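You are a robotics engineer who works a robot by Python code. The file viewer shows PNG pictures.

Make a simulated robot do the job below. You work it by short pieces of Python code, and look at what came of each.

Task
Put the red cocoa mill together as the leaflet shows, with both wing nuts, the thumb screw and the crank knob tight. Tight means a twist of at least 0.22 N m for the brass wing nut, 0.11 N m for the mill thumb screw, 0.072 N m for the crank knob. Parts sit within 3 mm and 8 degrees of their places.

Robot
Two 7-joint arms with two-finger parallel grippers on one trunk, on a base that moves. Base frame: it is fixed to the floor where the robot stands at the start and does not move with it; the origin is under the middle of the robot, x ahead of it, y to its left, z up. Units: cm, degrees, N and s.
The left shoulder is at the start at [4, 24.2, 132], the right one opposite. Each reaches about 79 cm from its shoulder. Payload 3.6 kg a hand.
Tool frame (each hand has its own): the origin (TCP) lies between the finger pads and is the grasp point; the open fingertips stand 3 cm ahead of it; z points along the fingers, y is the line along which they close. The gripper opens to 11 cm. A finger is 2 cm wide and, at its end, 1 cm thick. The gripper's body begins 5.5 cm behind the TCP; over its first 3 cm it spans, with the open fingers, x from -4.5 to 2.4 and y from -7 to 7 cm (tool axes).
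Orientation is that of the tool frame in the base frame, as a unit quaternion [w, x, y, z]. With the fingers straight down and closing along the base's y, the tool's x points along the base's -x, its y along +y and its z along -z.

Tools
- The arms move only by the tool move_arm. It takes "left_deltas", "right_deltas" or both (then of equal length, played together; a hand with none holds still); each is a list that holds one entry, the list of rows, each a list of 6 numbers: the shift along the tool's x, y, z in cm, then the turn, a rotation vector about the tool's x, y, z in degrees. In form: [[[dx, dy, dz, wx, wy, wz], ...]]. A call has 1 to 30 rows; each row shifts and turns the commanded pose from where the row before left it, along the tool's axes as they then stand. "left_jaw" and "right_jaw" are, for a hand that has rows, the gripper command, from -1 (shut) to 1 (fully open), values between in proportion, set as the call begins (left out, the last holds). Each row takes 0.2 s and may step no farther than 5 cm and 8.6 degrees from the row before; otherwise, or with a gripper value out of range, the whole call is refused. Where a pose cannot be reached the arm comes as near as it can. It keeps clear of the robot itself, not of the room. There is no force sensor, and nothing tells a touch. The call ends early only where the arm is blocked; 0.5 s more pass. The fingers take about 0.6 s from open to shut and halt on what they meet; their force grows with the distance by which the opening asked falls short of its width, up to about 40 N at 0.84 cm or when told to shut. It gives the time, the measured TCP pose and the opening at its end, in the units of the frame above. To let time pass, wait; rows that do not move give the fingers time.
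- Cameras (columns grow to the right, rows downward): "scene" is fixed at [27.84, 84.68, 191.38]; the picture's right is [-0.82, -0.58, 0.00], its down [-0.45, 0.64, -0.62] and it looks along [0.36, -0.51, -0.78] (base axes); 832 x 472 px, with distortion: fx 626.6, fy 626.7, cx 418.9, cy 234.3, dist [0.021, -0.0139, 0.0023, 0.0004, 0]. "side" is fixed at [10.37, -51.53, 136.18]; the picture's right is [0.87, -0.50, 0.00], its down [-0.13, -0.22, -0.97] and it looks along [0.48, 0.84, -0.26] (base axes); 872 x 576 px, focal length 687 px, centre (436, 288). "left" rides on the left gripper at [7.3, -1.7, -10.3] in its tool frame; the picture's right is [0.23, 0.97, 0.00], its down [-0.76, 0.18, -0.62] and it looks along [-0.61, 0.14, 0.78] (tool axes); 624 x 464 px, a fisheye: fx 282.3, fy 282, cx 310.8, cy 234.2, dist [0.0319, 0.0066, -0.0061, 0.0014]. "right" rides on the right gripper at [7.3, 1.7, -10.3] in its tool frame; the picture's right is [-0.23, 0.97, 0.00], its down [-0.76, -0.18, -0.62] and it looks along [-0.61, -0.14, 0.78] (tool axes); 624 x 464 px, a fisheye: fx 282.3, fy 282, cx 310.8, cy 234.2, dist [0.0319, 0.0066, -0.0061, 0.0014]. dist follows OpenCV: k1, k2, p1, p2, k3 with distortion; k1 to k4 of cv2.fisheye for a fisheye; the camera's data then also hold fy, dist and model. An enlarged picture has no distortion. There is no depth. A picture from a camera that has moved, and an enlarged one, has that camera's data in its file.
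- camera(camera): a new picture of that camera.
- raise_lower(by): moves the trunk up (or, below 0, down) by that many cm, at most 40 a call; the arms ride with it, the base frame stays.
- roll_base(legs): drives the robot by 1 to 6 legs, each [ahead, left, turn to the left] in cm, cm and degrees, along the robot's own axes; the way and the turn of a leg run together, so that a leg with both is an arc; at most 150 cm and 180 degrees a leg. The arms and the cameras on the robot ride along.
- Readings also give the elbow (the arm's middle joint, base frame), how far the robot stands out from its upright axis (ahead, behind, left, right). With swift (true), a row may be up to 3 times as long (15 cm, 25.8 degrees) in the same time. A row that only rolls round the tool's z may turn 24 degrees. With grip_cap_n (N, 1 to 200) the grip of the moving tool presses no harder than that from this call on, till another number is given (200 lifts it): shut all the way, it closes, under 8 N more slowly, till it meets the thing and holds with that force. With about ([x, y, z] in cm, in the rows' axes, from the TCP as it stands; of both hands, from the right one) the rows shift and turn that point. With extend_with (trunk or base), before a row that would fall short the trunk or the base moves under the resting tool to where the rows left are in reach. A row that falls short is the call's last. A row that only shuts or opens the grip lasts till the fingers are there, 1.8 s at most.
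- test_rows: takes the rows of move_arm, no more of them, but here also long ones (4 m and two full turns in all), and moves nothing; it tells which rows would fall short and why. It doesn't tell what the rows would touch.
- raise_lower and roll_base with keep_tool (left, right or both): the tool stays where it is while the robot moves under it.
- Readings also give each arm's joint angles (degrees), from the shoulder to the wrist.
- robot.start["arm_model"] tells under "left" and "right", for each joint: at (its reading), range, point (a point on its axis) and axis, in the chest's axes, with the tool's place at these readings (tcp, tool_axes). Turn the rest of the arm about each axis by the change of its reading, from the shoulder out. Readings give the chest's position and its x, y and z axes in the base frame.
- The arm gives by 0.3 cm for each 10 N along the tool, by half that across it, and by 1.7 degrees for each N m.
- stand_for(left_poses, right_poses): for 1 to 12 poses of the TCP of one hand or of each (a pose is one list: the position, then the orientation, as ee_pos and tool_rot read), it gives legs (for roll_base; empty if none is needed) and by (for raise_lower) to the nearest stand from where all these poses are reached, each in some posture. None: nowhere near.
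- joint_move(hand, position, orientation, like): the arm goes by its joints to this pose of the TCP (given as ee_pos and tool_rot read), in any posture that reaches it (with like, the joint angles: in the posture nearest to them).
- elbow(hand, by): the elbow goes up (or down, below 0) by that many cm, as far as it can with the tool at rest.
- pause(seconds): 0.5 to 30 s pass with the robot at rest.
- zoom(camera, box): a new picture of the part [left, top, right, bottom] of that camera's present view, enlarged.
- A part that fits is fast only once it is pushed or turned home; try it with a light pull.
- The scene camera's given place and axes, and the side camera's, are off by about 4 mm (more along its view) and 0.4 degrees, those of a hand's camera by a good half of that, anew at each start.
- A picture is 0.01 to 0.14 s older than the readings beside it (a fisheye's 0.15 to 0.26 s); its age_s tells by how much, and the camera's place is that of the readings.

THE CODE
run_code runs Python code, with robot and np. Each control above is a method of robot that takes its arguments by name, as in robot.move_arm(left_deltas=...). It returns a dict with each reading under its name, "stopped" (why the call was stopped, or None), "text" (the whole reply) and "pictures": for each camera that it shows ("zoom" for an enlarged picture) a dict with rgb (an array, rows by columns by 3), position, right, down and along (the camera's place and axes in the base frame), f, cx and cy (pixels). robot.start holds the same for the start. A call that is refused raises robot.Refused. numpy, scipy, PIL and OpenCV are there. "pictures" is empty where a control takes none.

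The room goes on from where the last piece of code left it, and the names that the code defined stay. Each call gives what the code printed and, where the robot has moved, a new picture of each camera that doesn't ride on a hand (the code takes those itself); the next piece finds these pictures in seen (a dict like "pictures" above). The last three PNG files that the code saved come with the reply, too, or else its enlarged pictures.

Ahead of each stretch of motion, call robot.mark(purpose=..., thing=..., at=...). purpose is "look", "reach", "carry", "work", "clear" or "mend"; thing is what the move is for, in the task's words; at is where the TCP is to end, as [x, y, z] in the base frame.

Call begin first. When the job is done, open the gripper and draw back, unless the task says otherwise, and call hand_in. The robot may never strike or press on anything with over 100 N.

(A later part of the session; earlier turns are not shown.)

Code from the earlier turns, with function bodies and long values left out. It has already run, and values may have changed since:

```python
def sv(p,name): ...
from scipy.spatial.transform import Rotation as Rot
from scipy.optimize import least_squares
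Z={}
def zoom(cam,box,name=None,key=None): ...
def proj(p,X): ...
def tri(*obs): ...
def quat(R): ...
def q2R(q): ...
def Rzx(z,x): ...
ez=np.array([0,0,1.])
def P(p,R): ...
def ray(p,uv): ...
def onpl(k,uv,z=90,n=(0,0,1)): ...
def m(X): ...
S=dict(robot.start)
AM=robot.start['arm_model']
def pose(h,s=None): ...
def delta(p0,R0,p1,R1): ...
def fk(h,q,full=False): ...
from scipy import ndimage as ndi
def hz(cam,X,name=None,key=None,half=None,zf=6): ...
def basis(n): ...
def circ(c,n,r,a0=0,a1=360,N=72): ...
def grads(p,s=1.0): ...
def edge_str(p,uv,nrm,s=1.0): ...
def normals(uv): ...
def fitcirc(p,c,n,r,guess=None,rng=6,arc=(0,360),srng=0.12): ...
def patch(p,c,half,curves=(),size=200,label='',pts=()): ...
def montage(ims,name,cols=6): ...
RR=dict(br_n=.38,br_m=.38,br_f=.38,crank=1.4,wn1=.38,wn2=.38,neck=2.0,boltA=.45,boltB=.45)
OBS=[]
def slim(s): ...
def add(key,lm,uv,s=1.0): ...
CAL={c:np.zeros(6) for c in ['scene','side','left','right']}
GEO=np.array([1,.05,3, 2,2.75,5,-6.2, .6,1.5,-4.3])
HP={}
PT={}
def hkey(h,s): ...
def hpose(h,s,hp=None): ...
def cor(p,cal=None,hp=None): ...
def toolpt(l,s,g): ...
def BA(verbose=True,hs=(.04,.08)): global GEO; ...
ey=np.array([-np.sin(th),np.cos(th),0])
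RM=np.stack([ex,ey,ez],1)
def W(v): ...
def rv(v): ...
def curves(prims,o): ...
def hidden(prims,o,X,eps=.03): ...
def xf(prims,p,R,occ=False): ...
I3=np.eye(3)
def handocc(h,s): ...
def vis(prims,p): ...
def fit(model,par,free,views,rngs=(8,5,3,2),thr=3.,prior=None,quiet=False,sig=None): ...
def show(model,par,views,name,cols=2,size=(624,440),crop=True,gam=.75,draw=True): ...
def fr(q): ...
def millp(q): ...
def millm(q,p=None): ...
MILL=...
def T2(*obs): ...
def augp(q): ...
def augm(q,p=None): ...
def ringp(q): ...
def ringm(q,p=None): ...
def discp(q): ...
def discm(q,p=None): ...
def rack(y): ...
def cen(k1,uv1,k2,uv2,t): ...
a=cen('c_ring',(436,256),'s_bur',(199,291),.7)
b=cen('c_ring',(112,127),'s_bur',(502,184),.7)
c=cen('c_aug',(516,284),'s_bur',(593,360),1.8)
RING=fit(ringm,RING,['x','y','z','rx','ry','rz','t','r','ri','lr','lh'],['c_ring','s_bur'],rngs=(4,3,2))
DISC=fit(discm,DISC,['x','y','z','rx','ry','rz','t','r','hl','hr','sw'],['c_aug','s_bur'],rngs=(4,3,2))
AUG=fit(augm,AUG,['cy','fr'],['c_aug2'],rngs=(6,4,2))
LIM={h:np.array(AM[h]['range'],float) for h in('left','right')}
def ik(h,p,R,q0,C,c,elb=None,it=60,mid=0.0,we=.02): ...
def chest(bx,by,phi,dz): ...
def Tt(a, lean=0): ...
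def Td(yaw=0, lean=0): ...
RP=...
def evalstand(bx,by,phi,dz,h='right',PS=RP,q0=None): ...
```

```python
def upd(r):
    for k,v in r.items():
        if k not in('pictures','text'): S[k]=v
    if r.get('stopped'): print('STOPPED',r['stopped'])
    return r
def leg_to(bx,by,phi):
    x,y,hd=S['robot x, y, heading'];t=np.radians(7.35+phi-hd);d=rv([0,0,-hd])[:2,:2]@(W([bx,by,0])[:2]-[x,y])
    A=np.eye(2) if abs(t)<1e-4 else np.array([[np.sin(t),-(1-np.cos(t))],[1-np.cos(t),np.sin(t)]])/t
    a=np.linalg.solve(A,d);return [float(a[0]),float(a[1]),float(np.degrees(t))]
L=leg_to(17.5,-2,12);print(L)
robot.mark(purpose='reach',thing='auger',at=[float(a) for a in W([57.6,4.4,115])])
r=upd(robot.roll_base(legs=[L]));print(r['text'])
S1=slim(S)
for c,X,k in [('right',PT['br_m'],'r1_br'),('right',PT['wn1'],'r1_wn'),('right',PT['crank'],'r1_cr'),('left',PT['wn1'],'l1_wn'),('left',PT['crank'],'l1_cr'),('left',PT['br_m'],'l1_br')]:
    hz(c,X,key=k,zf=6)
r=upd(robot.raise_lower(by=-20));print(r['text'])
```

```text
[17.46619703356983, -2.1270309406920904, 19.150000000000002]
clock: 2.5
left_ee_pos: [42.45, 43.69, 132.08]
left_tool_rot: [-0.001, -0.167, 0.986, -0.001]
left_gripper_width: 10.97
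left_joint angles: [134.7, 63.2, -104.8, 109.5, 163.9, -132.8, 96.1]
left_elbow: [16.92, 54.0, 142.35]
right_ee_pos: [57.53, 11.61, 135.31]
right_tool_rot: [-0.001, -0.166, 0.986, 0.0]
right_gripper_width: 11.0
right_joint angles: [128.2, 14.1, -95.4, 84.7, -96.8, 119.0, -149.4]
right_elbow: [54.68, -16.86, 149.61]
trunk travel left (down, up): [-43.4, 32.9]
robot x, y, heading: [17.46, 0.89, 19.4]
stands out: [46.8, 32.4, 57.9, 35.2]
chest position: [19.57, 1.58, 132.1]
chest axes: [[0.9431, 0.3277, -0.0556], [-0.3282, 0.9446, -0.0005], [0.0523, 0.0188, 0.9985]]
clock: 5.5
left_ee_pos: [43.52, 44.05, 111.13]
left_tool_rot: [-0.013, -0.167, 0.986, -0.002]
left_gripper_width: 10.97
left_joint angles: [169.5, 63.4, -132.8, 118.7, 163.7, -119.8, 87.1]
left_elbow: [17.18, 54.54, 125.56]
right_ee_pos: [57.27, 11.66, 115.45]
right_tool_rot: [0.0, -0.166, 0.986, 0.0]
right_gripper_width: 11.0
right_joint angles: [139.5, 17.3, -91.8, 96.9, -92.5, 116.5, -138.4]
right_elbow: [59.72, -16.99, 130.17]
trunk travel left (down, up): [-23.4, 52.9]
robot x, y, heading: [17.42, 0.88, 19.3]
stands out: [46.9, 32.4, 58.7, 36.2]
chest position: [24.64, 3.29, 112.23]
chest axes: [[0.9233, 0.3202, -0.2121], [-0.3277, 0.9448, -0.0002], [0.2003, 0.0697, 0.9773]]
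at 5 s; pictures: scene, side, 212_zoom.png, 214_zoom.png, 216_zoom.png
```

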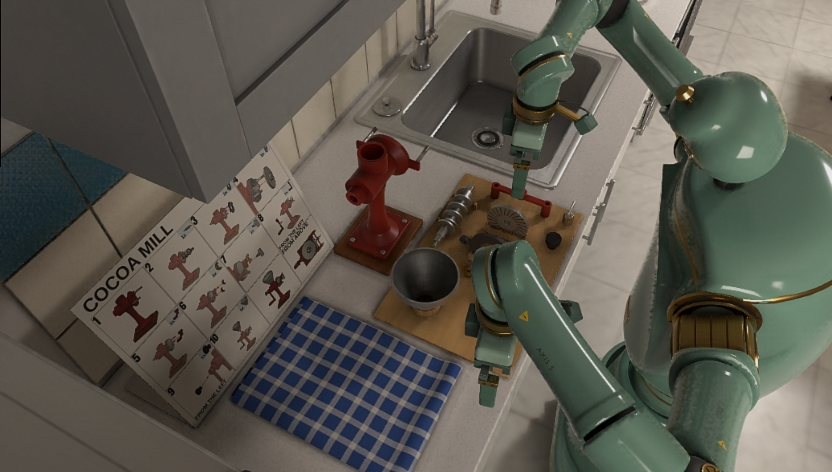

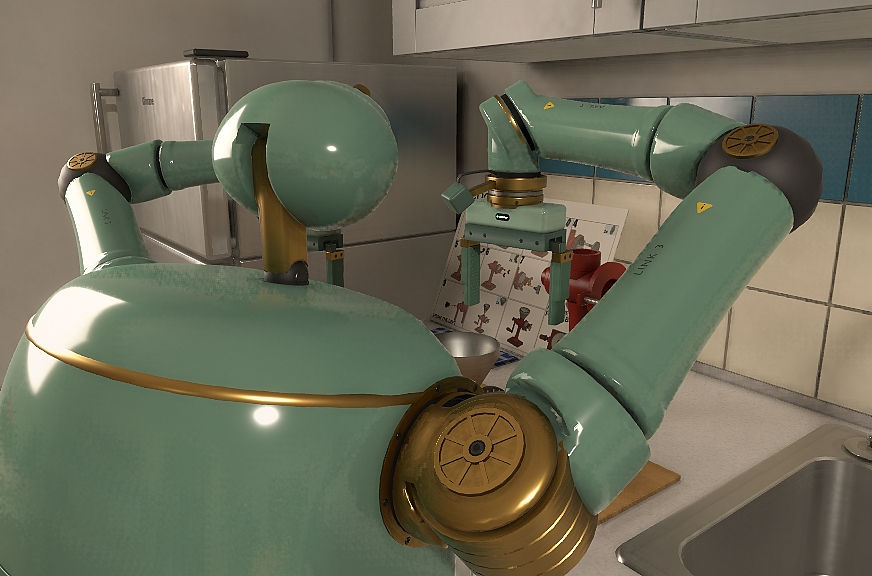

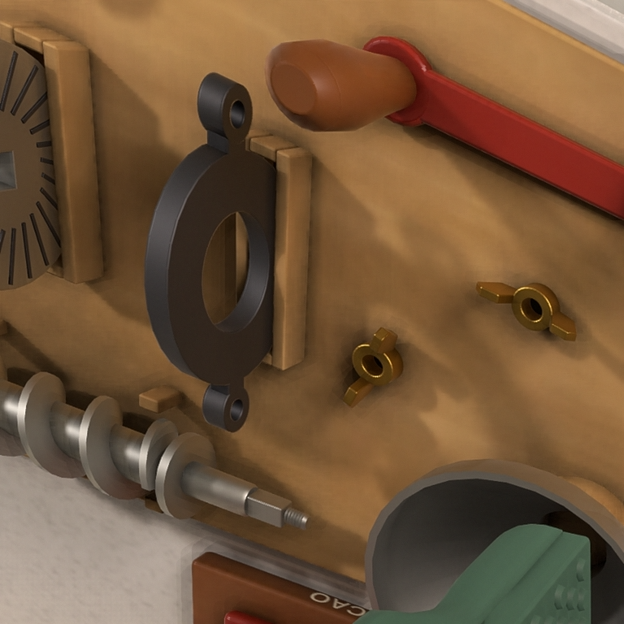

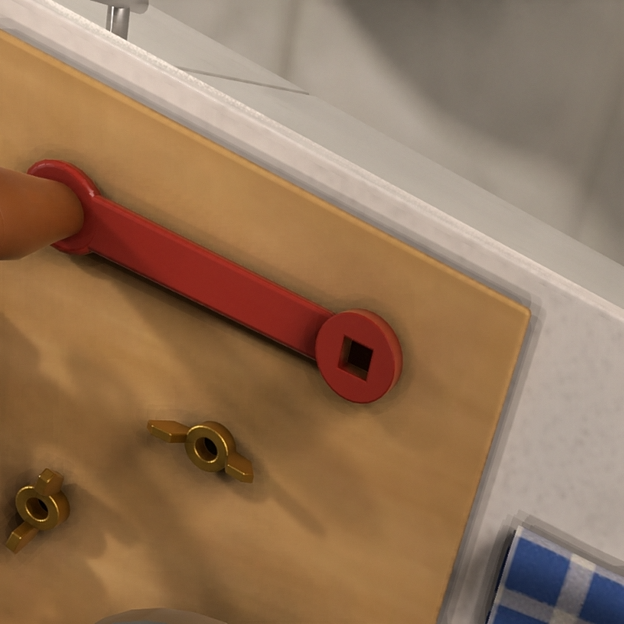

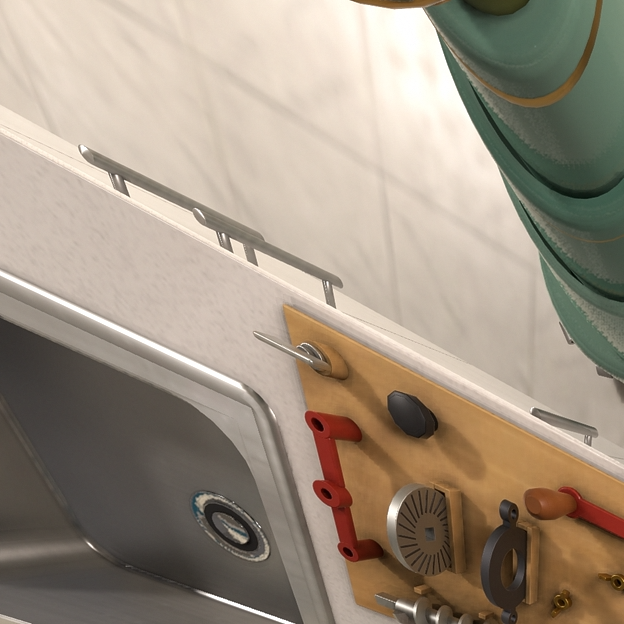

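```python
RR.update(br_n=.45,br_m=.43,br_f=.45,crank=1.5,wn1=.42,wn2=.42,neck=2.04,boltA=.5,boltB=.5)
for c,X,k in [('right',PT['br_m'],'r2_br'),('right',PT['wn1'],'r2_wn'),('right',PT['crank'],'r2_cr'),('right',PT['br_n'],'r2_brn'),('right',PT['br_f'],'r2_brf'),('left',PT['wn1'],'l2_wn'),('left',PT['crank'],'l2_cr'),('left',PT['br_m'],'l2_br')]:
    hz(c,X,key=k,zf=6)
def auto(keys,names,rng=5,name='a.png'):
    out=[];ims=[]
    for k in keys:
        p=cor(k);grads(Z[k]);grads(Z[k],1.3);p=cor(k);H,Wd=p['rgb'].shape[:2]
        for n in names:
            X=PT[n];c=proj(p,X);rp=p['f']*RR[n]/((X-p['position'])@p['along'])
            if not(rp<c[0]<Wd-rp and rp<c[1]<H-rp) or rp<0: continue
            if hidden(handocc('left',p['S'])+handocc('right',p['S']),p['position'],X[None])[0]: continue
            cc,rr,cur=fitcirc(p,X,ez,RR[n],None,rng=rng,srng=.05)
            ims.append(patch(p,cc,max(20,rp*1.9),[cur],120,f'{len(out)} {k} {n}',[c]));out.append((k,n,cc,1.0))
    montage(ims,name,10);return out
cand=auto(['r1_br','r1_wn','r1_cr','l1_wn','l1_cr','l1_br','r2_br','r2_wn','r2_cr','l2_wn','l2_cr','l2_br'],['br_n','br_m','br_f','crank','wn1','wn2','boltA','boltB'])
for h in('left','right'):
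    for k in (h[0]+'1_br',h[0]+'2_br'):
        tp,tR=pose(h,Z[k]['S']);print(k,tR.T@(Z[k]['position']-tp),tR.T@Z[k]['along'])
p,R=pose('right');hz('side',p+R@[0,0,-3],'b.png','s2_rg',zf=5);hz('scene',p+R@[0,0,-3],'c.png','c2_rg',zf=5)
```

```text
l1_br [  7.339  -1.649 -10.28 ] [-0.608  0.141  0.782]
l2_br [  7.54   -1.73  -10.326] [-0.608  0.144  0.781]
r1_br [  7.441   1.771 -10.275] [-0.607 -0.142  0.782]
r2_br [  7.246   1.506 -10.31 ] [-0.608 -0.143  0.781]
at 5 s; pictures: a.png, b.png, c.png
```

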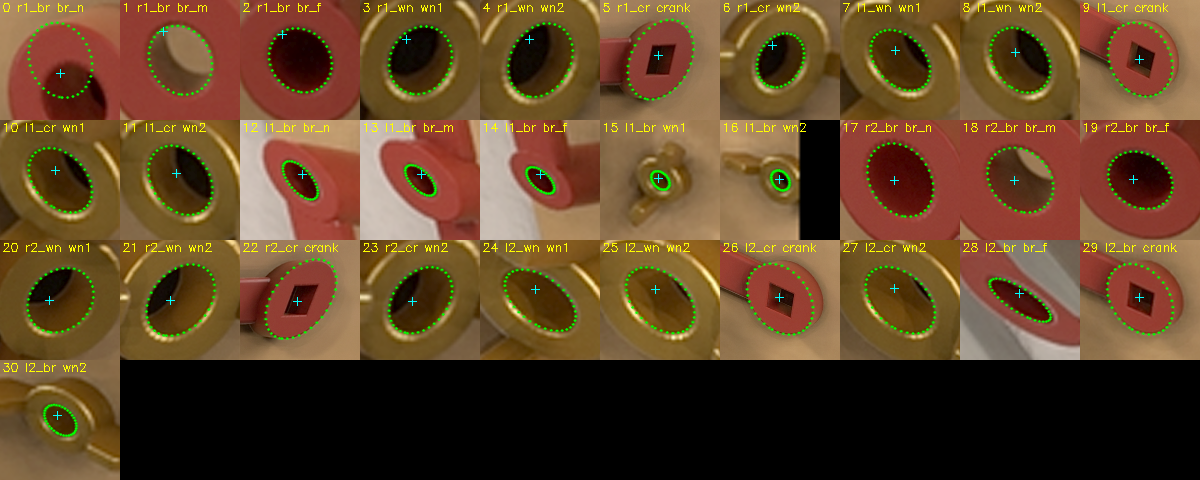

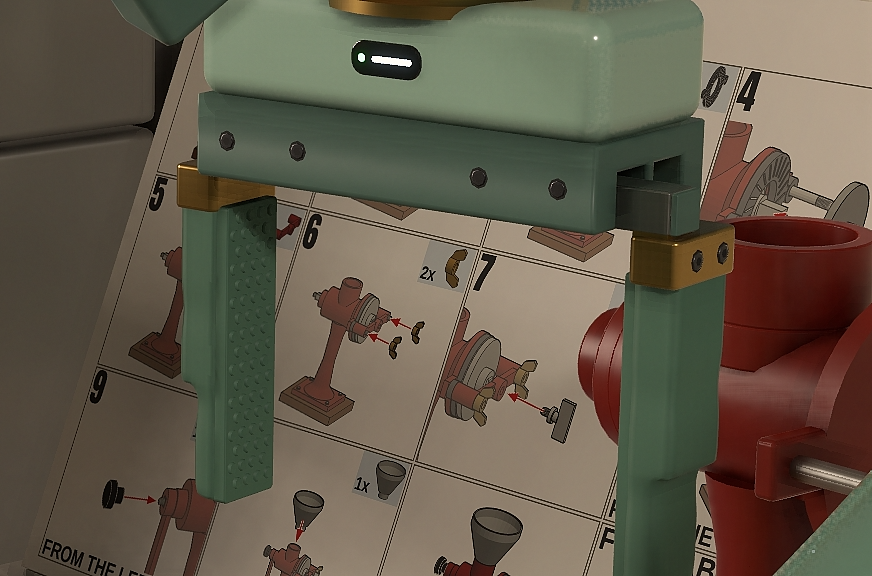

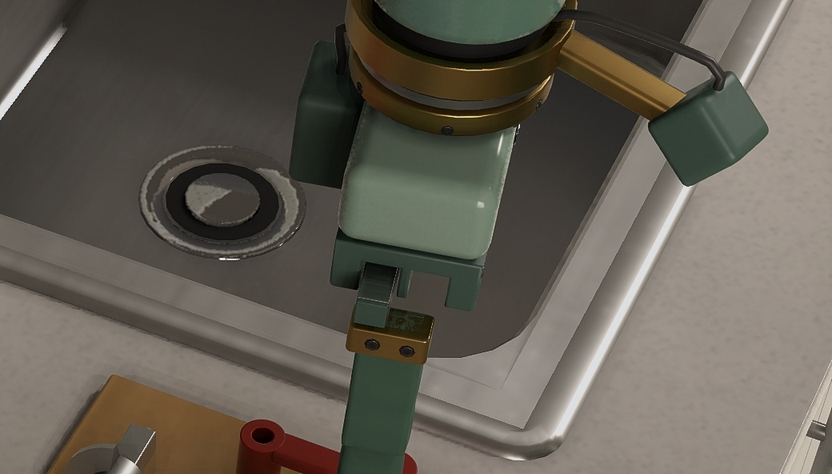

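```python
for i,o in enumerate(cand):
    if i not in(0,15,16,29,30,10,11,27,23,6): OBS.append(o)
for i,uv in enumerate([(557.5,188.5),(478.5,177),(297,151),(226.5,140.5)]): add('s2_rg',('bs','right',i),uv)
for sx,uv in zip((-1,1),[(723,254),(697,261)]): add('s2_rg',('gs','right',sx,-1),uv)
for sx,uv in zip((-1,1),[(372.5,345),(407,351.5)]): add('c2_rg',('gs','right',sx,1),uv)
BA(hs=(.15,.15))
for h,ks in dict(left=['left0','l1_br','l2_br'],right=['right0','r1_br','r2_br']).items():
    for k in ks:
        p=Z[k];tp,tR=pose(h,p['S']);q=cor(k);A=np.stack([p['right'],p['down'],p['along']],1);B=np.stack([q['right'],q['down'],q['along']],1)
        d=HP[hkey(h,p['S'])]
        C=np.array(p['S']['chest axes']).T;t,T=fk(h,p['S'][h+'_joint angles'])
        print(k,'true-given cam (tool axes)',tR.T@(q['position']-p['position']),tR.T@np.degrees(Rot.from_matrix(B@A.T).as_rotvec()),'| true-reading',tR.T@d[:3],tR.T@d[3:],'| true-fk',tR.T@(tp+d[:3]-C@t-p['S']['chest position']))
```

```text
cost 27.207413858343013 96
scene [ 0.221 -0.145 -0.637 -0.138 -0.317 -0.26 ] [0.168 0.2   0.206 0.088 0.106 0.08 ]
side [-0.095 -0.249  0.165  0.124  0.142  0.044] [0.159 0.195 0.166 0.091 0.115 0.088]
left [-0.351  0.09  -0.021  0.196  0.016 -0.069] [0.032 0.013 0.054 0.051 0.113 0.065]
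right [0.179 0.24  0.245 0.33  0.137 0.18 ] [0.033 0.013 0.054 0.049 0.114 0.066]
[ 0.991  0.116  2.995  2.331  2.526  4.603 -6.443  0.55   1.641 -4.886]
boltA [77.212 19.926 93.724] [79.127  9.885 93.724] [0.126 0.093 0.136]
boltB [76.058 28.664 93.722] [79.1   18.698 93.722] [0.125 0.092 0.137]
br_f [66.433  2.044 95.097] [66.148 -6.472 95.097] [0.11  0.097 0.122]
br_m [60.872  1.319 95.907] [60.54  -6.479 95.907] [0.102 0.095 0.117]
br_n [55.308  0.59  95.12 ] [54.929 -6.49  95.12 ] [0.098 0.095 0.117]
crank [48.035 31.839 93.298] [51.713 25.433 93.298] [0.092 0.08  0.122]
neck [ 80.071  24.744 115.129] [ 82.579  14.297 115.129] [0.117 0.089 0.112]
studF [ 87.038  15.029 109.895] [ 88.245   3.771 109.895] [0.164 0.128 0.141]
studN [ 75.927  13.592 109.903] [ 77.042   3.767 109.903] [0.141 0.123 0.128]
wn1 [60.314 22.476 92.81 ] [62.693 14.576 92.81 ] [0.102 0.082 0.123]
wn2 [54.318 27.805 92.835] [57.429 20.628 92.835] [0.097 0.081 0.123]
('left', (np.float64(37.6), np.float64(32.31), np.float64(132.11))) [-0.001  0.181 -0.049 -0.042  0.104  0.008]
('left', (np.float64(42.45), np.float64(43.69), np.float64(132.08))) [ 0.014  0.014 -0.044  0.061  0.004 -0.112]
('left', (np.float64(43.52), np.float64(44.05), np.float64(111.13))) [-0.069  0.008 -0.039  0.021  0.029  0.058]
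('right', (np.float64(41.04), np.float64(-2.79), np.float64(135.25))) [ 0.132  0.04   0.168  0.102 -0.044  0.133]
('right', (np.float64(57.27), np.float64(11.66), np.float64(115.45))) [ 0.038 -0.074  0.004  0.118 -0.194  0.119]
('right', (np.float64(57.53), np.float64(11.61), np.float64(135.31))) [-0.133 -0.096  0.028 -0.037  0.075 -0.146]
[]
left0 true-given cam (tool axes) [-0.37   0.278  0.015] [ 0.238  0.12  -0.077] | true-reading [0.    0.181 0.049] [ 0.042  0.104 -0.008] | true-fk [-0.077  0.152  0.015]
l1_br true-given cam (tool axes) [-0.269  0.046  0.167] [ 0.128 -0.     0.097] | true-reading [-0.018  0.009  0.043] [-0.06  -0.016  0.111] | true-fk [ 0.012 -0.072  0.072]
l2_br true-given cam (tool axes) [-0.401  0.133  0.205] [ 0.311  0.056 -0.035] | true-reading [0.062 0.03  0.041] [-0.028  0.02  -0.059] | true-fk [-0.238  0.033  0.119]
right0 true-given cam (tool axes) [0.06  0.244 0.08 ] [0.228 0.093 0.047] | true-reading [-0.132  0.04  -0.168] [-0.102 -0.044 -0.133] | true-fk [-0.134  0.096 -0.003]
r1_br true-given cam (tool axes) [ 0.141  0.067 -0.147] [0.038 0.243 0.245] | true-reading [ 0.157 -0.047 -0.027] [0.01  0.083 0.146] | true-fk [ 0.049 -0.134  0.099]
r2_br true-given cam (tool axes) [ 0.229  0.251 -0.05 ] [-0.04   0.032 -0.03 ] | true-reading [-0.012 -0.082 -0.004] [-0.048 -0.222 -0.119] | true-fk [-0.248  0.035  0.045]
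at 5 s; pictures: none, as the robot has not moved
```

```python
def refit():
    global MILL,AUG,RING,DISC
    MILL=fit(millm,MILL,['x','y','z','rz','rx','ry'],['s_mill','c_mill'],rngs=(7,4,2))
    AUG=fit(augm,AUG,['x','y','z','rz','rx'],['c_aug2','s_aug2'],rngs=(6,4,2))
    RING=fit(ringm,RING,['x','y','z','rz','ry'],['c_ring','s_bur'],rngs=(6,4,2))
    DISC=fit(discm,DISC,['x','y','z','rz'],['c_aug','s_bur'],rngs=(6,4,2))
for q in(MILL,AUG,RING,DISC): q['x']+=.12;q['y']+=.12;q['z']+=.04
refit()
from scipy.spatial.transform import Slerp
CMD={h:hpose(h,S) for h in('left','right')}
def path(p0,R0,wps,v=3.5,w=7.5,blend=.18,ease=2):
    Ps=[p0]+[np.array(a[0],float) for a in wps];Rs=Rot.from_matrix([R0]+[a[1] for a in wps])
    c=[max(np.linalg.norm(Ps[i+1]-Ps[i])/v,np.degrees((Rs[i].inv()*Rs[i+1]).magnitude())/w,1e-4) for i in range(len(wps))]
    T=np.r_[0,np.cumsum(c)];t=np.linspace(0,T[-1],400);Pd=np.stack([np.interp(t,T,[p[k] for p in Ps]) for k in range(3)],1);Q=Slerp(T,Rs)(np.clip(t,0,T[-1])).as_quat()
    for i in range(1,400):
        if Q[i]@Q[i-1]<0: Q[i]*=-1
    if len(wps)>1 and blend:
        sg=min(min(c[0],c[-1])*blend*2,1.2)/T[-1]*400
        if sg>.5:
            def sm(A):
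                n=399;B=np.vstack([2*A[0]-A[n:0:-1],A,2*A[-1]-A[-2::-1]]);return ndi.gaussian_filter1d(B,sg,axis=0,truncate=3)[n:n+400]
            Pd=sm(Pd);Q=sm(Q)
    n=max(1,int(np.ceil(T[-1]+ (ease if T[-1]>1 else 0))));wt=np.ones(n)
    for i in range(min(ease,n//2)): wt[i]=wt[-1-i]=(i+1)/(ease+1)
    s=np.cumsum(wt)/wt.sum()*399;out=[]
    for a in s:
        q=np.array([np.interp(a,np.arange(400),Q[:,k]) for k in range(4)]);out.append((np.array([np.interp(a,np.arange(400),Pd[:,k]) for k in range(3)]),Rot.from_quat(q).as_matrix()))
    out[-1]=(Ps[-1],Rs[-1].as_matrix());return out
def rows_of(h,ps):
    p,R=CMD[h];rows=[]
    for a,B in ps: rows.append(delta(p,R,a,B));p,R=a,B
    return rows
def stat(h):
    p,R=pose(h);cp,cR=CMD[h]
    print(h,'t',S['clock'],'tcp',m(p).round(2),'read-cmd',m(p-cp).round(2),'rot(tool)',np.degrees(Rot.from_matrix(cR.T@R).as_rotvec()).round(2),'w',S[h+'_gripper_width'],'q',S[h+'_joint angles'],'el',m(S[h+'_elbow']).round(0),'cz',S['chest position'][2])
def play(h,ps,width=None,cap=None,quiet=False,**kw):
    rows=rows_of(h,ps)
    for i in range(0,len(rows),30):
        a={h+'_deltas':[rows[i:i+30]]};a.update(kw)
        if i==0 and width is not None: a[h+'_jaw']=float(np.clip(2*width/11-1,-1,1))
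        if i==0 and cap is not None: a['grip_cap_n']=cap
        r=upd(robot.move_arm(**a));CMD[h]=ps[min(i+30,len(ps))-1]
        if r.get('stopped'): print(r['text']);CMD[h]=pose(h);break
    if not quiet: stat(h)
    return r
def test(h,ps):
    rows=rows_of(h,ps)
    if len(rows)>30:
        k=int(np.ceil(len(ps)/30));ps=ps[::-1][::k][::-1];rows=rows_of(h,ps)
    t=robot.test_rows(**{h+'_deltas':[rows]})['text'];print(len(rows),'rows:',t);return 'fall short' not in t or 'none' in t.lower()
def plan(h,wps,**kw): return path(*CMD[h],wps,**kw)
def grip(h,width,cap=None,n=1): return play(h,[CMD[h]]*n,width,cap)
def mark(purpose,thing,p): robot.mark(purpose=purpose,thing=thing,at=[round(float(a),1) for a in p])
Ra=Tt(40);A0,_=fr(AUG);pg=A0+W([0,2.2,-.15])-3*Ra[:,2]-Ra[:,0]
pre=pg-4.5*Ra[:,2]
ps=plan('right',[(pre,Ra)]);test('right',ps);print(m(pg),m(pre))
```

```text
x=82.579(0.004) y=8.807(0.004) z=109.906(0.003) rz=0.192(0.025) rx=0.004(0.028) ry=0.131(0.034) | n [411, 428] med 0.38
x=70.981(0.006) y=-5.195(0.004) z=93.816(0.005) rz=0.140(0.033) rx=-0.062(0.032) | n [286, 217] med 0.35
x=60.013(0.003) y=9.954(0.004) z=95.993(0.003) rz=0.175(0.039) ry=0.090(0.033) | n [351, 335] med 0.42
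x=60.039(0.005) y=1.930(0.005) z=95.992(0.005) rz=0.052(0.121) | n [127, 181] med 0.36
17 rows: every row is in reach
[70.981 -5.689 95.321] [70.981 -8.582 98.768]
at 5 s; pictures: scene, side
```

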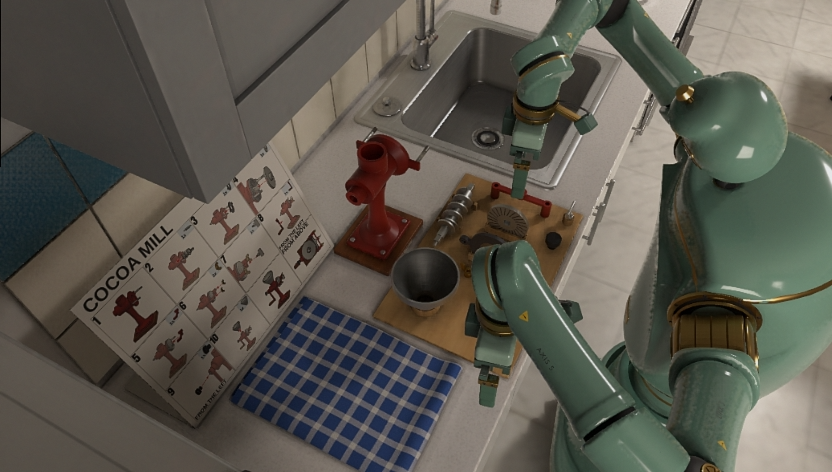

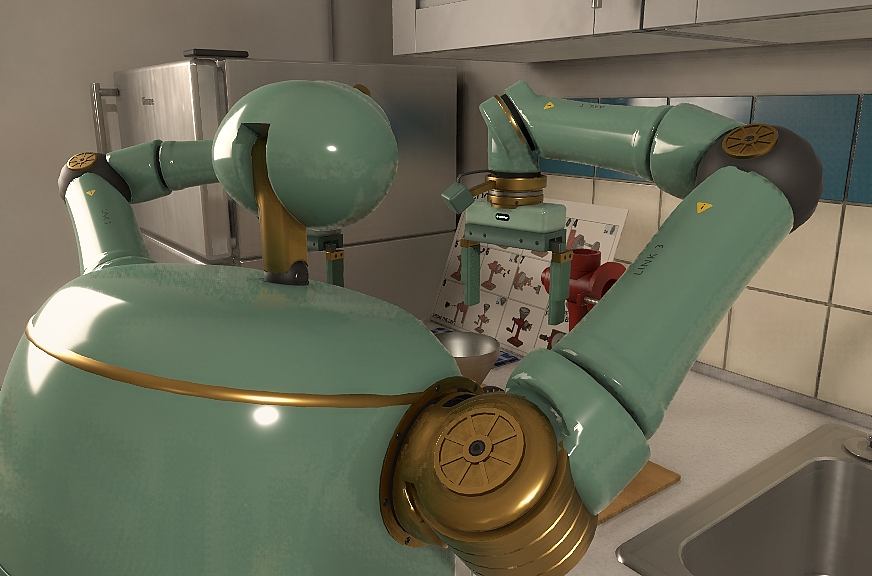

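```python
mark('reach','auger',pg)
mid=Slerp([0,1],Rot.from_matrix([CMD['right'][1],Ra]))(.75).as_matrix()
ps=plan('right',[(pre-4*Ra[:,2]+W([-1.5,1.5,2]),mid),(pre,Ra)])
play('right',ps,width=3.2)
hz('right',A0+3*ey,'a.png','r3_aug',zf=3.5)
hz('scene',CMD['right'][0]+ez*1,'b.png','c3',zf=5)
p=robot.camera(camera='right')['pictures']['right'];sv(p,'c.png')
```

```text
right t 9.5 tcp [70.81 -8.8  98.53] read-cmd [-0.18 -0.22 -0.24] rot(tool) [ 0.19 -0.12  0.44] w 3.18 q [100.0, 60.7, -84.6, 110.4, -87.9, 69.4, -52.6] el [ 55. -45. 112.] cz 112.21
at 10 s; pictures: scene, side, a.png, b.png, c.png
```

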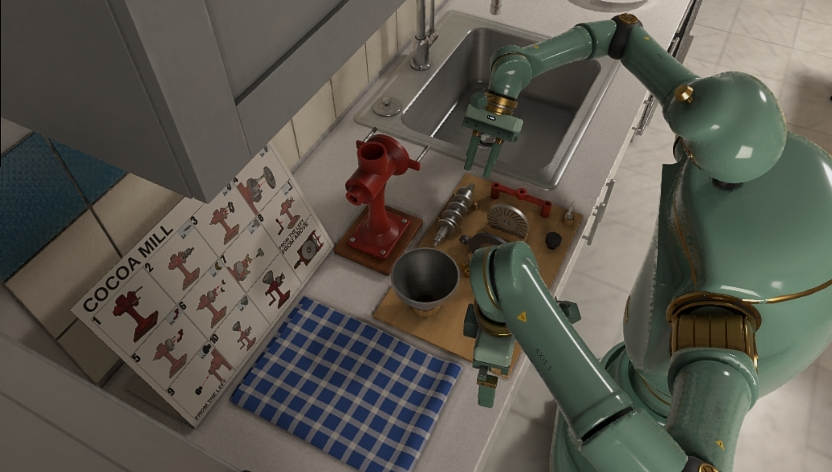

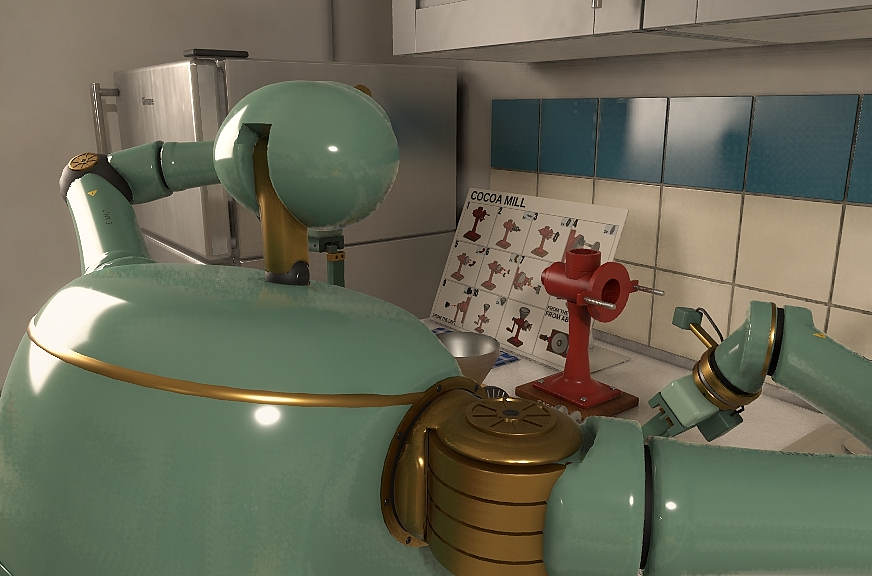

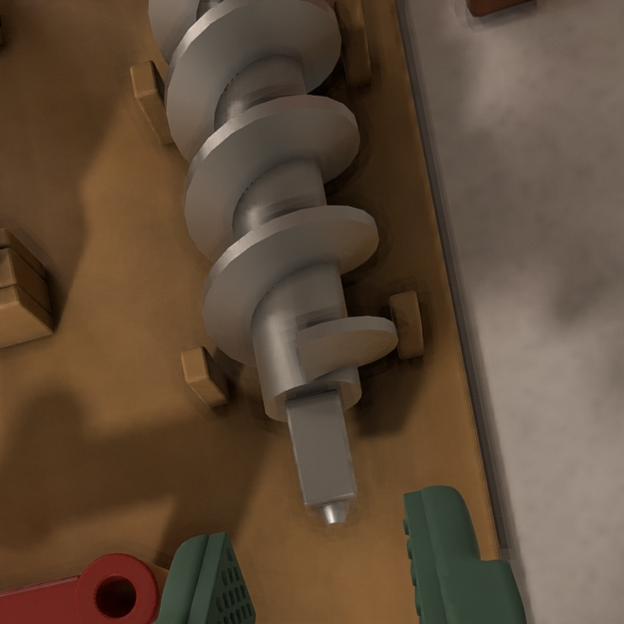

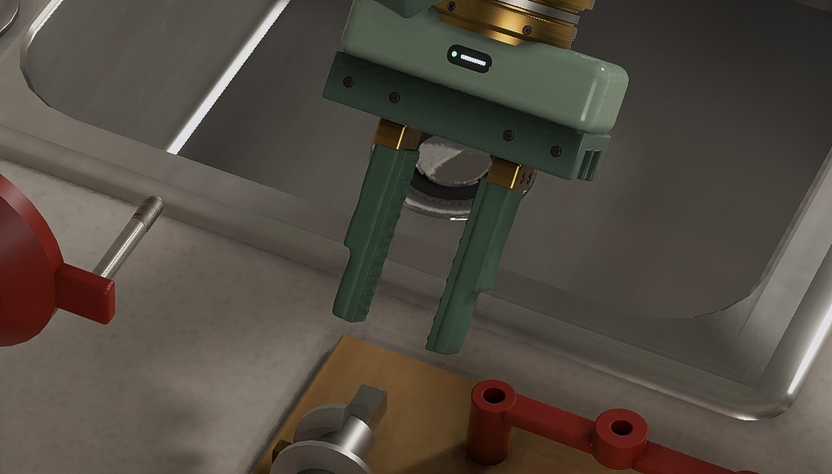

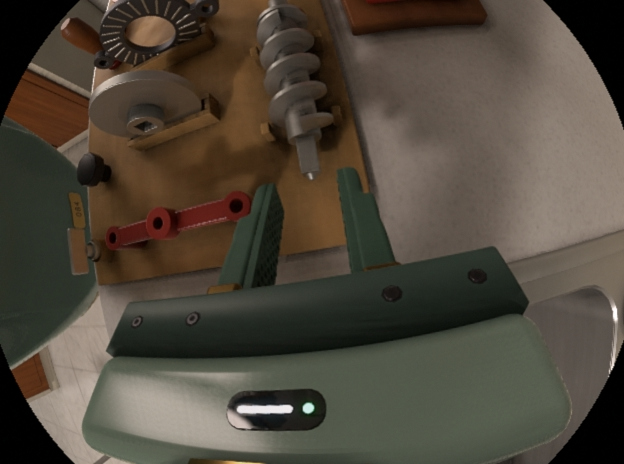

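```python
def screws(keys,h,rng=9,name=None):
    out=[];ims=[]
    for k in keys:
        grads(Z[k]);grads(Z[k],1.3);p=cor(k);s=p['S'];tp,tR=hpose(h,s);H,Wd=p['rgb'].shape[:2]
        Ls=[(('bs',h,i),tR[:,0]) for i in range(4)]+[(('gs',h,sx,sy),sy*tR[:,1]) for sx in(-1,1) for sy in(-1,1)]
        for l,n in Ls:
            X=tp+tR@toolpt(l,s,GEO);v=p['position']-X;v/=np.linalg.norm(v);c=proj(p,X)
            if v@n<.35 or not(12<c[0]<Wd-12 and 12<c[1]<H-12): continue
            if l[0]=='gs' and hidden(handocc(h,s)[4:],p['position'],(X+.1*n)[None])[0]: continue
            cc,rr,cur=fitcirc(p,X,n,.235,None,rng=rng,srng=0)
            ims.append(patch(p,cc,18,[cur],100,f'{len(out)} {k} {l[0]}',[c]));out.append((k,l,cc,1.0))
    if name and ims: montage(ims,name,10)
    return out
hz('right',PT['br_f'],None,'r3_brf',zf=5);hz('right',PT['br_n'],None,'r3_brn',zf=5);hz('side',CMD['right'][0]-3*Ra[:,2],'c.png','s3',zf=5)
cand=auto(['r3_brf','r3_brn','r3_aug'],['br_n','br_m','br_f'],rng=22)
cs=screws(['c3','s3'],'right',name='b.png')
```

```text
at 10 s; pictures: c.png, a.png, b.png
```

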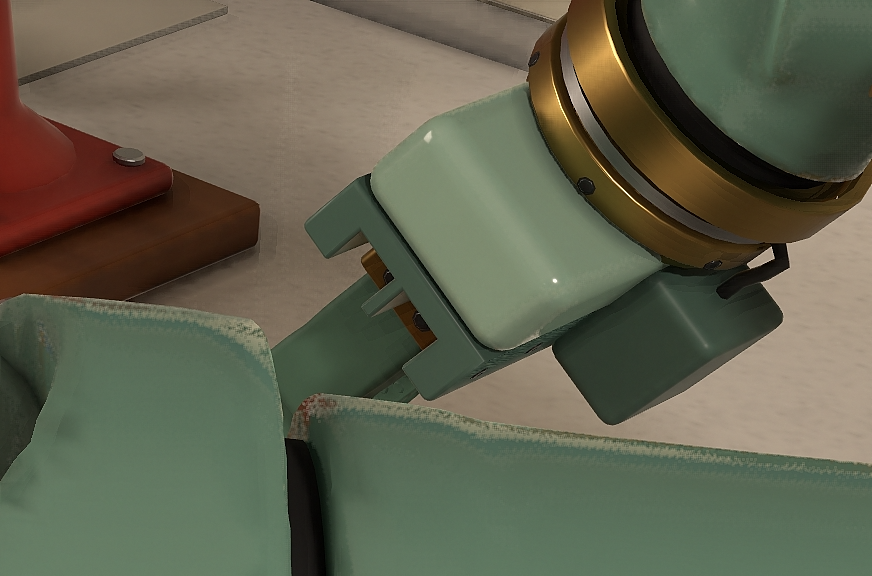

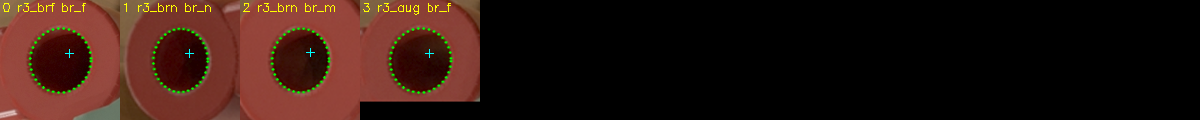

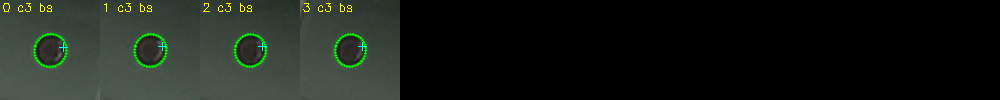

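```python
OBS+=cand[:3]+cs
def BAq(**kw):
    BA(verbose=False,hs=(.13,.13))
    for c in CAL: print(c,CAL[c])
def hstat(h):
    p,R=hpose(h,S);cp,cR=CMD[h];print(h,'true',m(p).round(2),'true-cmd',m(p-cp).round(2),'rot(M)',m(np.degrees(Rot.from_matrix(R@cR.T).as_rotvec())).round(2))
BAq();hstat('right');refit()
a2=fit(augm,AUG,['x','y','ry'],['r3_aug'],rngs=(6,4,2))
show(augm,AUG,['r3_aug','c3'],'a.png')
```

```text
scene [ 0.218 -0.176 -0.684 -0.146 -0.338 -0.29 ]
side [-0.128 -0.214  0.147  0.122  0.117  0.022]
left [-0.353  0.093 -0.009  0.201  0.013 -0.057]
right [0.177 0.24  0.259 0.332 0.119 0.192]
right true [70.9  -8.73 98.5 ] true-cmd [-0.08 -0.15 -0.26] rot(M) [-0.14  0.48 -0.21]
x=82.538(0.004) y=8.775(0.004) z=109.931(0.003) rz=0.158(0.025) rx=-0.007(0.027) ry=0.117(0.034) | n [412, 429] med 0.30
x=70.947(0.006) y=-5.216(0.004) z=93.847(0.005) rz=0.118(0.031) rx=-0.063(0.031) | n [289, 215] med 0.34
x=59.993(0.003) y=9.932(0.004) z=96.016(0.003) rz=0.169(0.039) ry=0.085(0.033) | n [353, 340] med 0.40
x=60.015(0.005) y=1.912(0.005) z=96.016(0.005) rz=0.075(0.122) | n [127, 181] med 0.29
x=70.940(0.004) y=-5.218(0.004) ry=2.776(0.733) | n [161] med 0.39
at 10 s; pictures: a.png
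```

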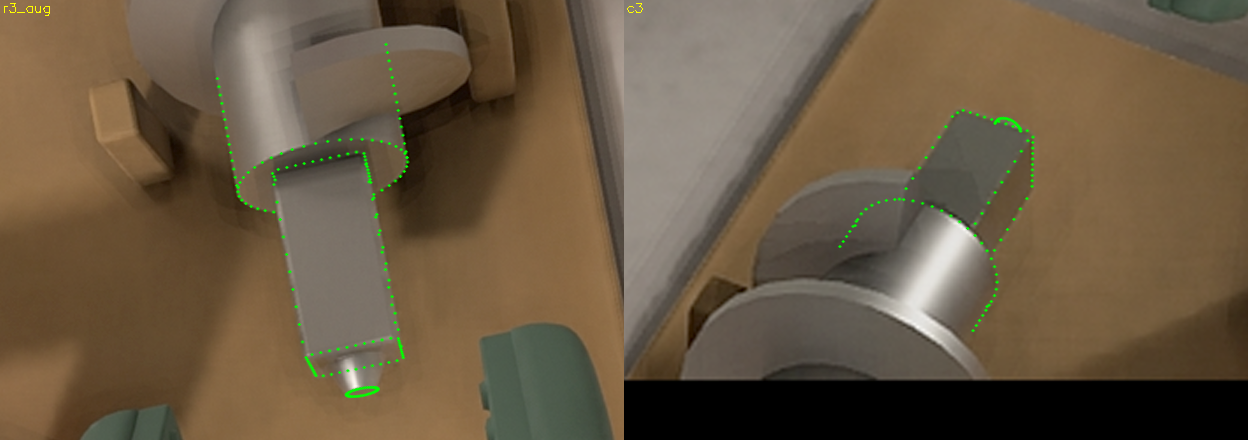

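```python
def rebase(h): CMD[h]=hpose(h,S)
rebase('right')
print('peg',T2(('r3_aug',(193,360)),('c_aug2',(538,150))))
A0,_=fr(AUG);Ra=rv([0,0,.12])@Tt(40);pg=A0+W([0,2.17,-.12])-3*Ra[:,2]-Ra[:,0]
play('right',plan('right',[(pg,Ra)],v=1.5),width=2.5)
hz('right',A0+3*ey,'a.png','r4_aug',zf=3.5);hz('scene',CMD['right'][0]+ez*1,'b.png','c4',zf=5);hz('right',PT['br_f'],None,'r4_brf',zf=5);hz('right',PT['br_n'],None,'r4_brn',zf=5)
def locate(h,obs,hs=(.13,.13)):
    k=hkey(h,S)
    def res(x):
        hp=dict(HP);hp[k]=x;r=[]
        for key,l,uv,s in obs:
            p=cor(key,None,hp)
            if isinstance(l,str): X=PT[l]
            else:
                tp,tR=hpose(l[1],p['S'],hp);X=tp+tR@toolpt(l,p['S'],GEO)
            r.append((proj(p,X)-uv)/s)
        return np.concatenate(r+[x/np.array([hs[0]]*3+[hs[1]]*3)])
    so=least_squares(res,np.zeros(6),loss='soft_l1');HP[k]=so.x;print('res',so.fun.round(1),'sd',np.sqrt(np.diag(np.linalg.inv(so.jac.T@so.jac))).round(2));hstat(h)
cand=auto(['r4_brf','r4_brn'],['br_n','br_m','br_f'],rng=22,name='x.png');cs=screws(['c4'],'right')
locate('right',cand+cs)
```

```text
peg (array([68.302, -1.158, 93.644]), [0.03, 0.03])
right t 11.0 tcp [70.92 -5.78 95.54] read-cmd [-0.03 -0.04  0.16] rot(tool) [-0.    0.02 -0.12] w 2.5 q [98.1, 56.1, -87.9, 109.6, -89.9, 63.0, -48.7] el [ 56. -43. 110.] cz 112.22
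res [-0.3  0.1 -0.1  0.3  0.2  0.1  0.5 -0.1  0.3 -0.2  0.3 -0.2  0.2 -0.3 -0.5  0.7 -0.4 -0.4  0.7  0.8] sd [0.01 0.02 0.03 0.13 0.11 0.1 ]
right true [70.88 -5.68 95.49] true-cmd [-0.08  0.06  0.1 ] rot(M) [-0.01  0.01  0.2 ]
at 11 s; pictures: scene, side, a.png, b.png, x.png
```

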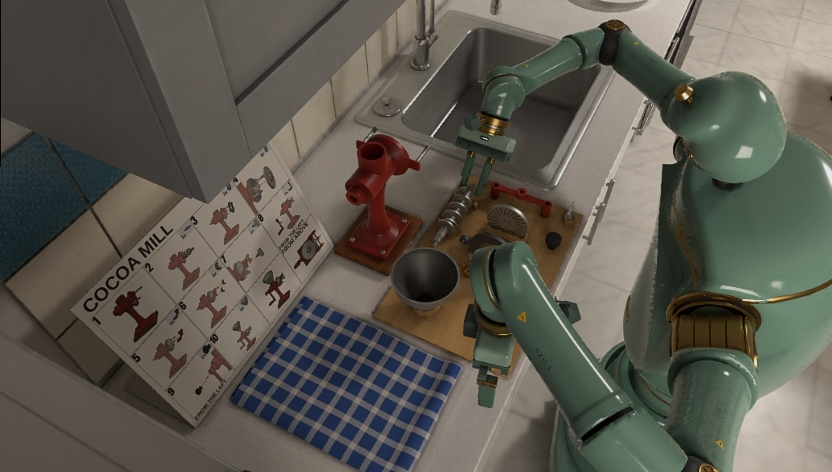

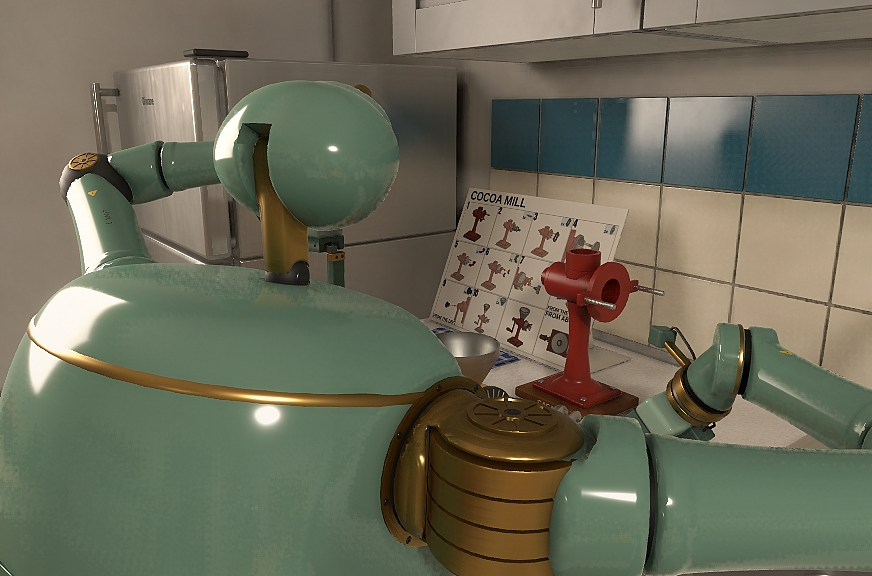

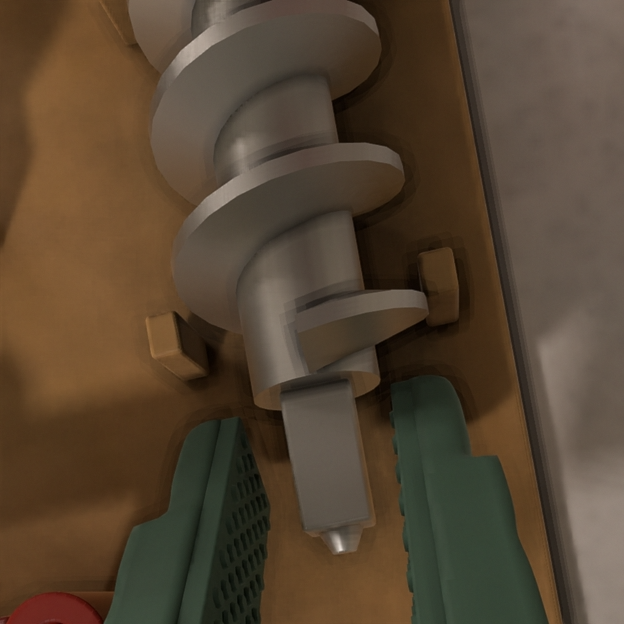

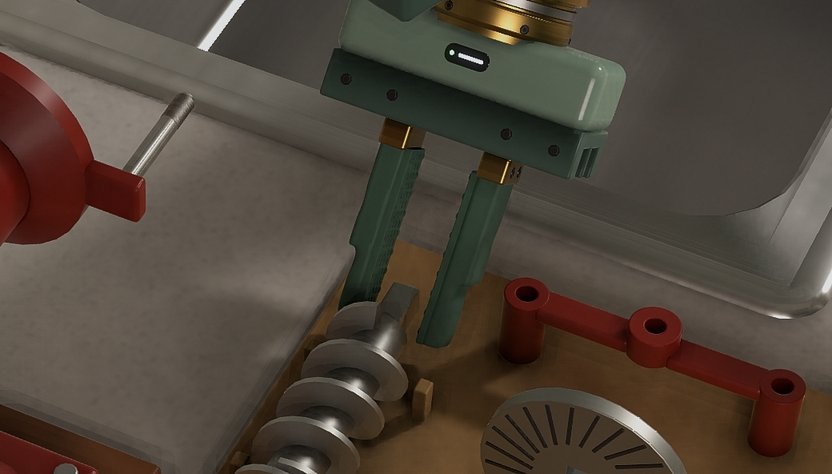

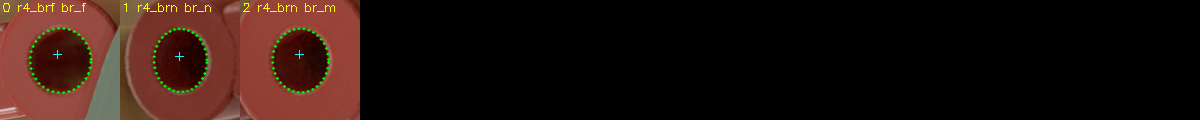

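```python
OBS+=cand+cs
hp4=hpose('right',S)
grip('right',0)
mark('carry','auger',W([82.54,5.2,111.4]))
play('right',plan('right',[(CMD['right'][0]+ez*3,Ra)],v=1.2))
hz('right',A0+5*ey+3*ez,'a.png','r5_aug',zf=2.2);hz('scene',A0+7*ey+5*ez,'b.png','c5',zf=5);hz('right',PT['br_f'],None,'r5_brf',zf=5);hz('right',PT['br_n'],None,'r5_brn',zf=5)
```

```text
right t 11.5 tcp [70.96 -5.78 95.51] read-cmd [ 0.01 -0.04  0.13] rot(tool) [ 0.17  0.21 -0.15] w 1.17 q [98.0, 56.1, -87.9, 109.4, -89.9, 63.0, -48.8] el [ 56. -43. 110.] cz 112.22
right t 13.0 tcp [70.86 -5.82 98.45] read-cmd [-0.1  -0.08  0.07] rot(tool) [ 0.1  -0.41 -0.08] w 1.17 q [101.5, 55.9, -86.5, 109.4, -89.3, 67.3, -48.4] el [ 56. -43. 111.] cz 112.09
at 13 s; pictures: scene, side, a.png, b.png
```

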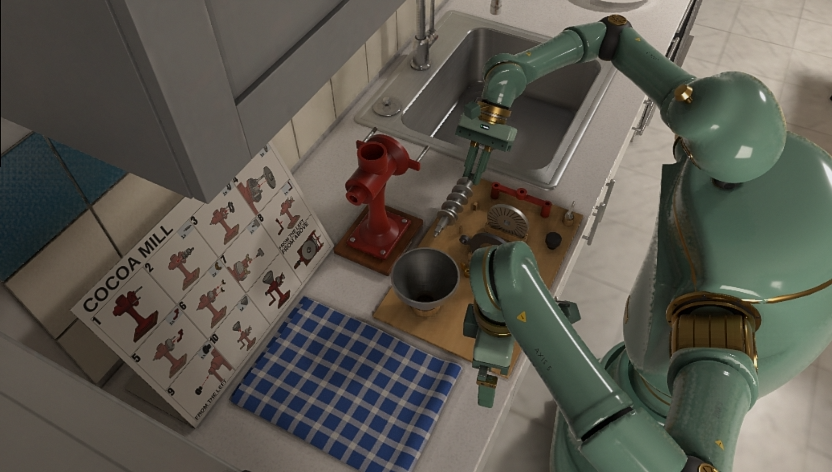

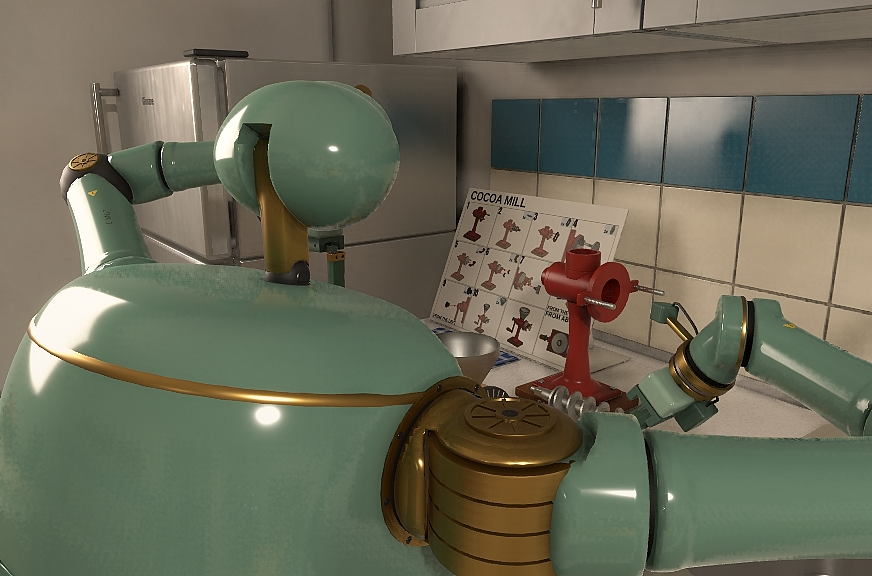

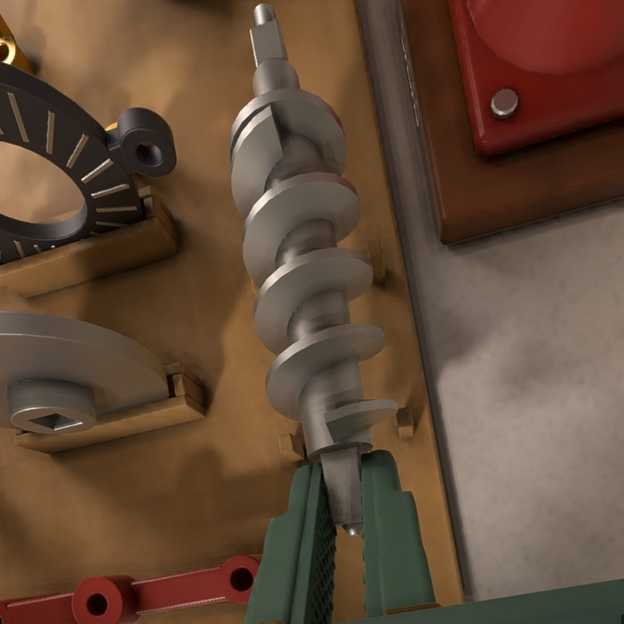

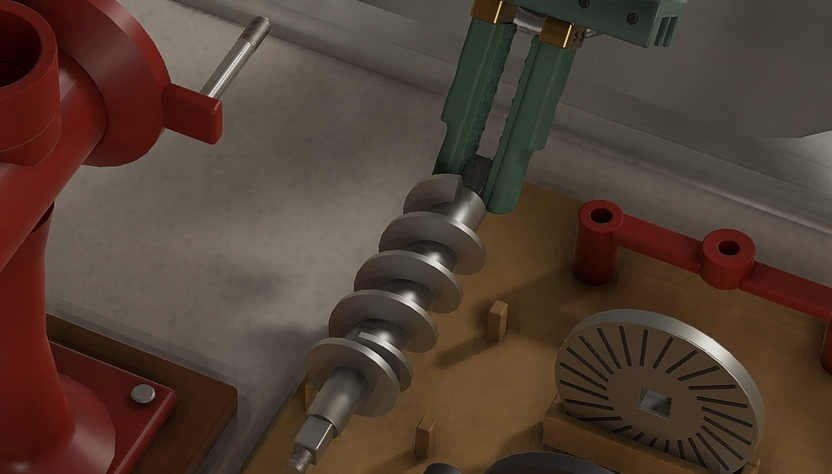

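```python
hz('scene',CMD['right'][0]+ez*1,None,'c5h',zf=5);hz('side',A0+9*ey+3*ez,None,'s5',zf=5);hz('right',PT['boltA'],None,'r5_bo',zf=5)
cand=auto(['r5_brf','r5_brn','r5_bo'],['br_n','br_m','br_f','boltA'],rng=22,name='x.png');cs=screws(['c5h'],'right')
locate('right',cand+cs)
a2=dict(AUG);a2.update(z=AUG['z']+2.9,rx=-.7,ry=0,rack=0)
a2=fit(augm,a2,['x','y','z','rx','rz'],['r5_aug','c5'],rngs=(9,6,4,2))
show(augm,a2,['r5_aug','c5','s5'],'a.png',cols=3,size=(420,440))
```

```text
res [-0.7  0.   0.3  0.2 -0.   0.2  0.1  0.1  0.6 -0.   0.4 -0.1  0.6 -0.1  0.4 -0.   0.8  0.8 -0.2 -0.8  0.9  0.5] sd [0.01 0.02 0.03 0.14 0.12 0.05]
right true [70.98 -5.74 98.42] true-cmd [0.02 0.01 0.04] rot(M) [-0.5   0.16  0.19]
x=70.958(0.008) y=-5.227(0.005) z=96.826(0.020) rx=-0.615(0.074) rz=0.169(0.034) | n [202, 231] med 0.47
at 13 s; pictures: x.png, a.png
```

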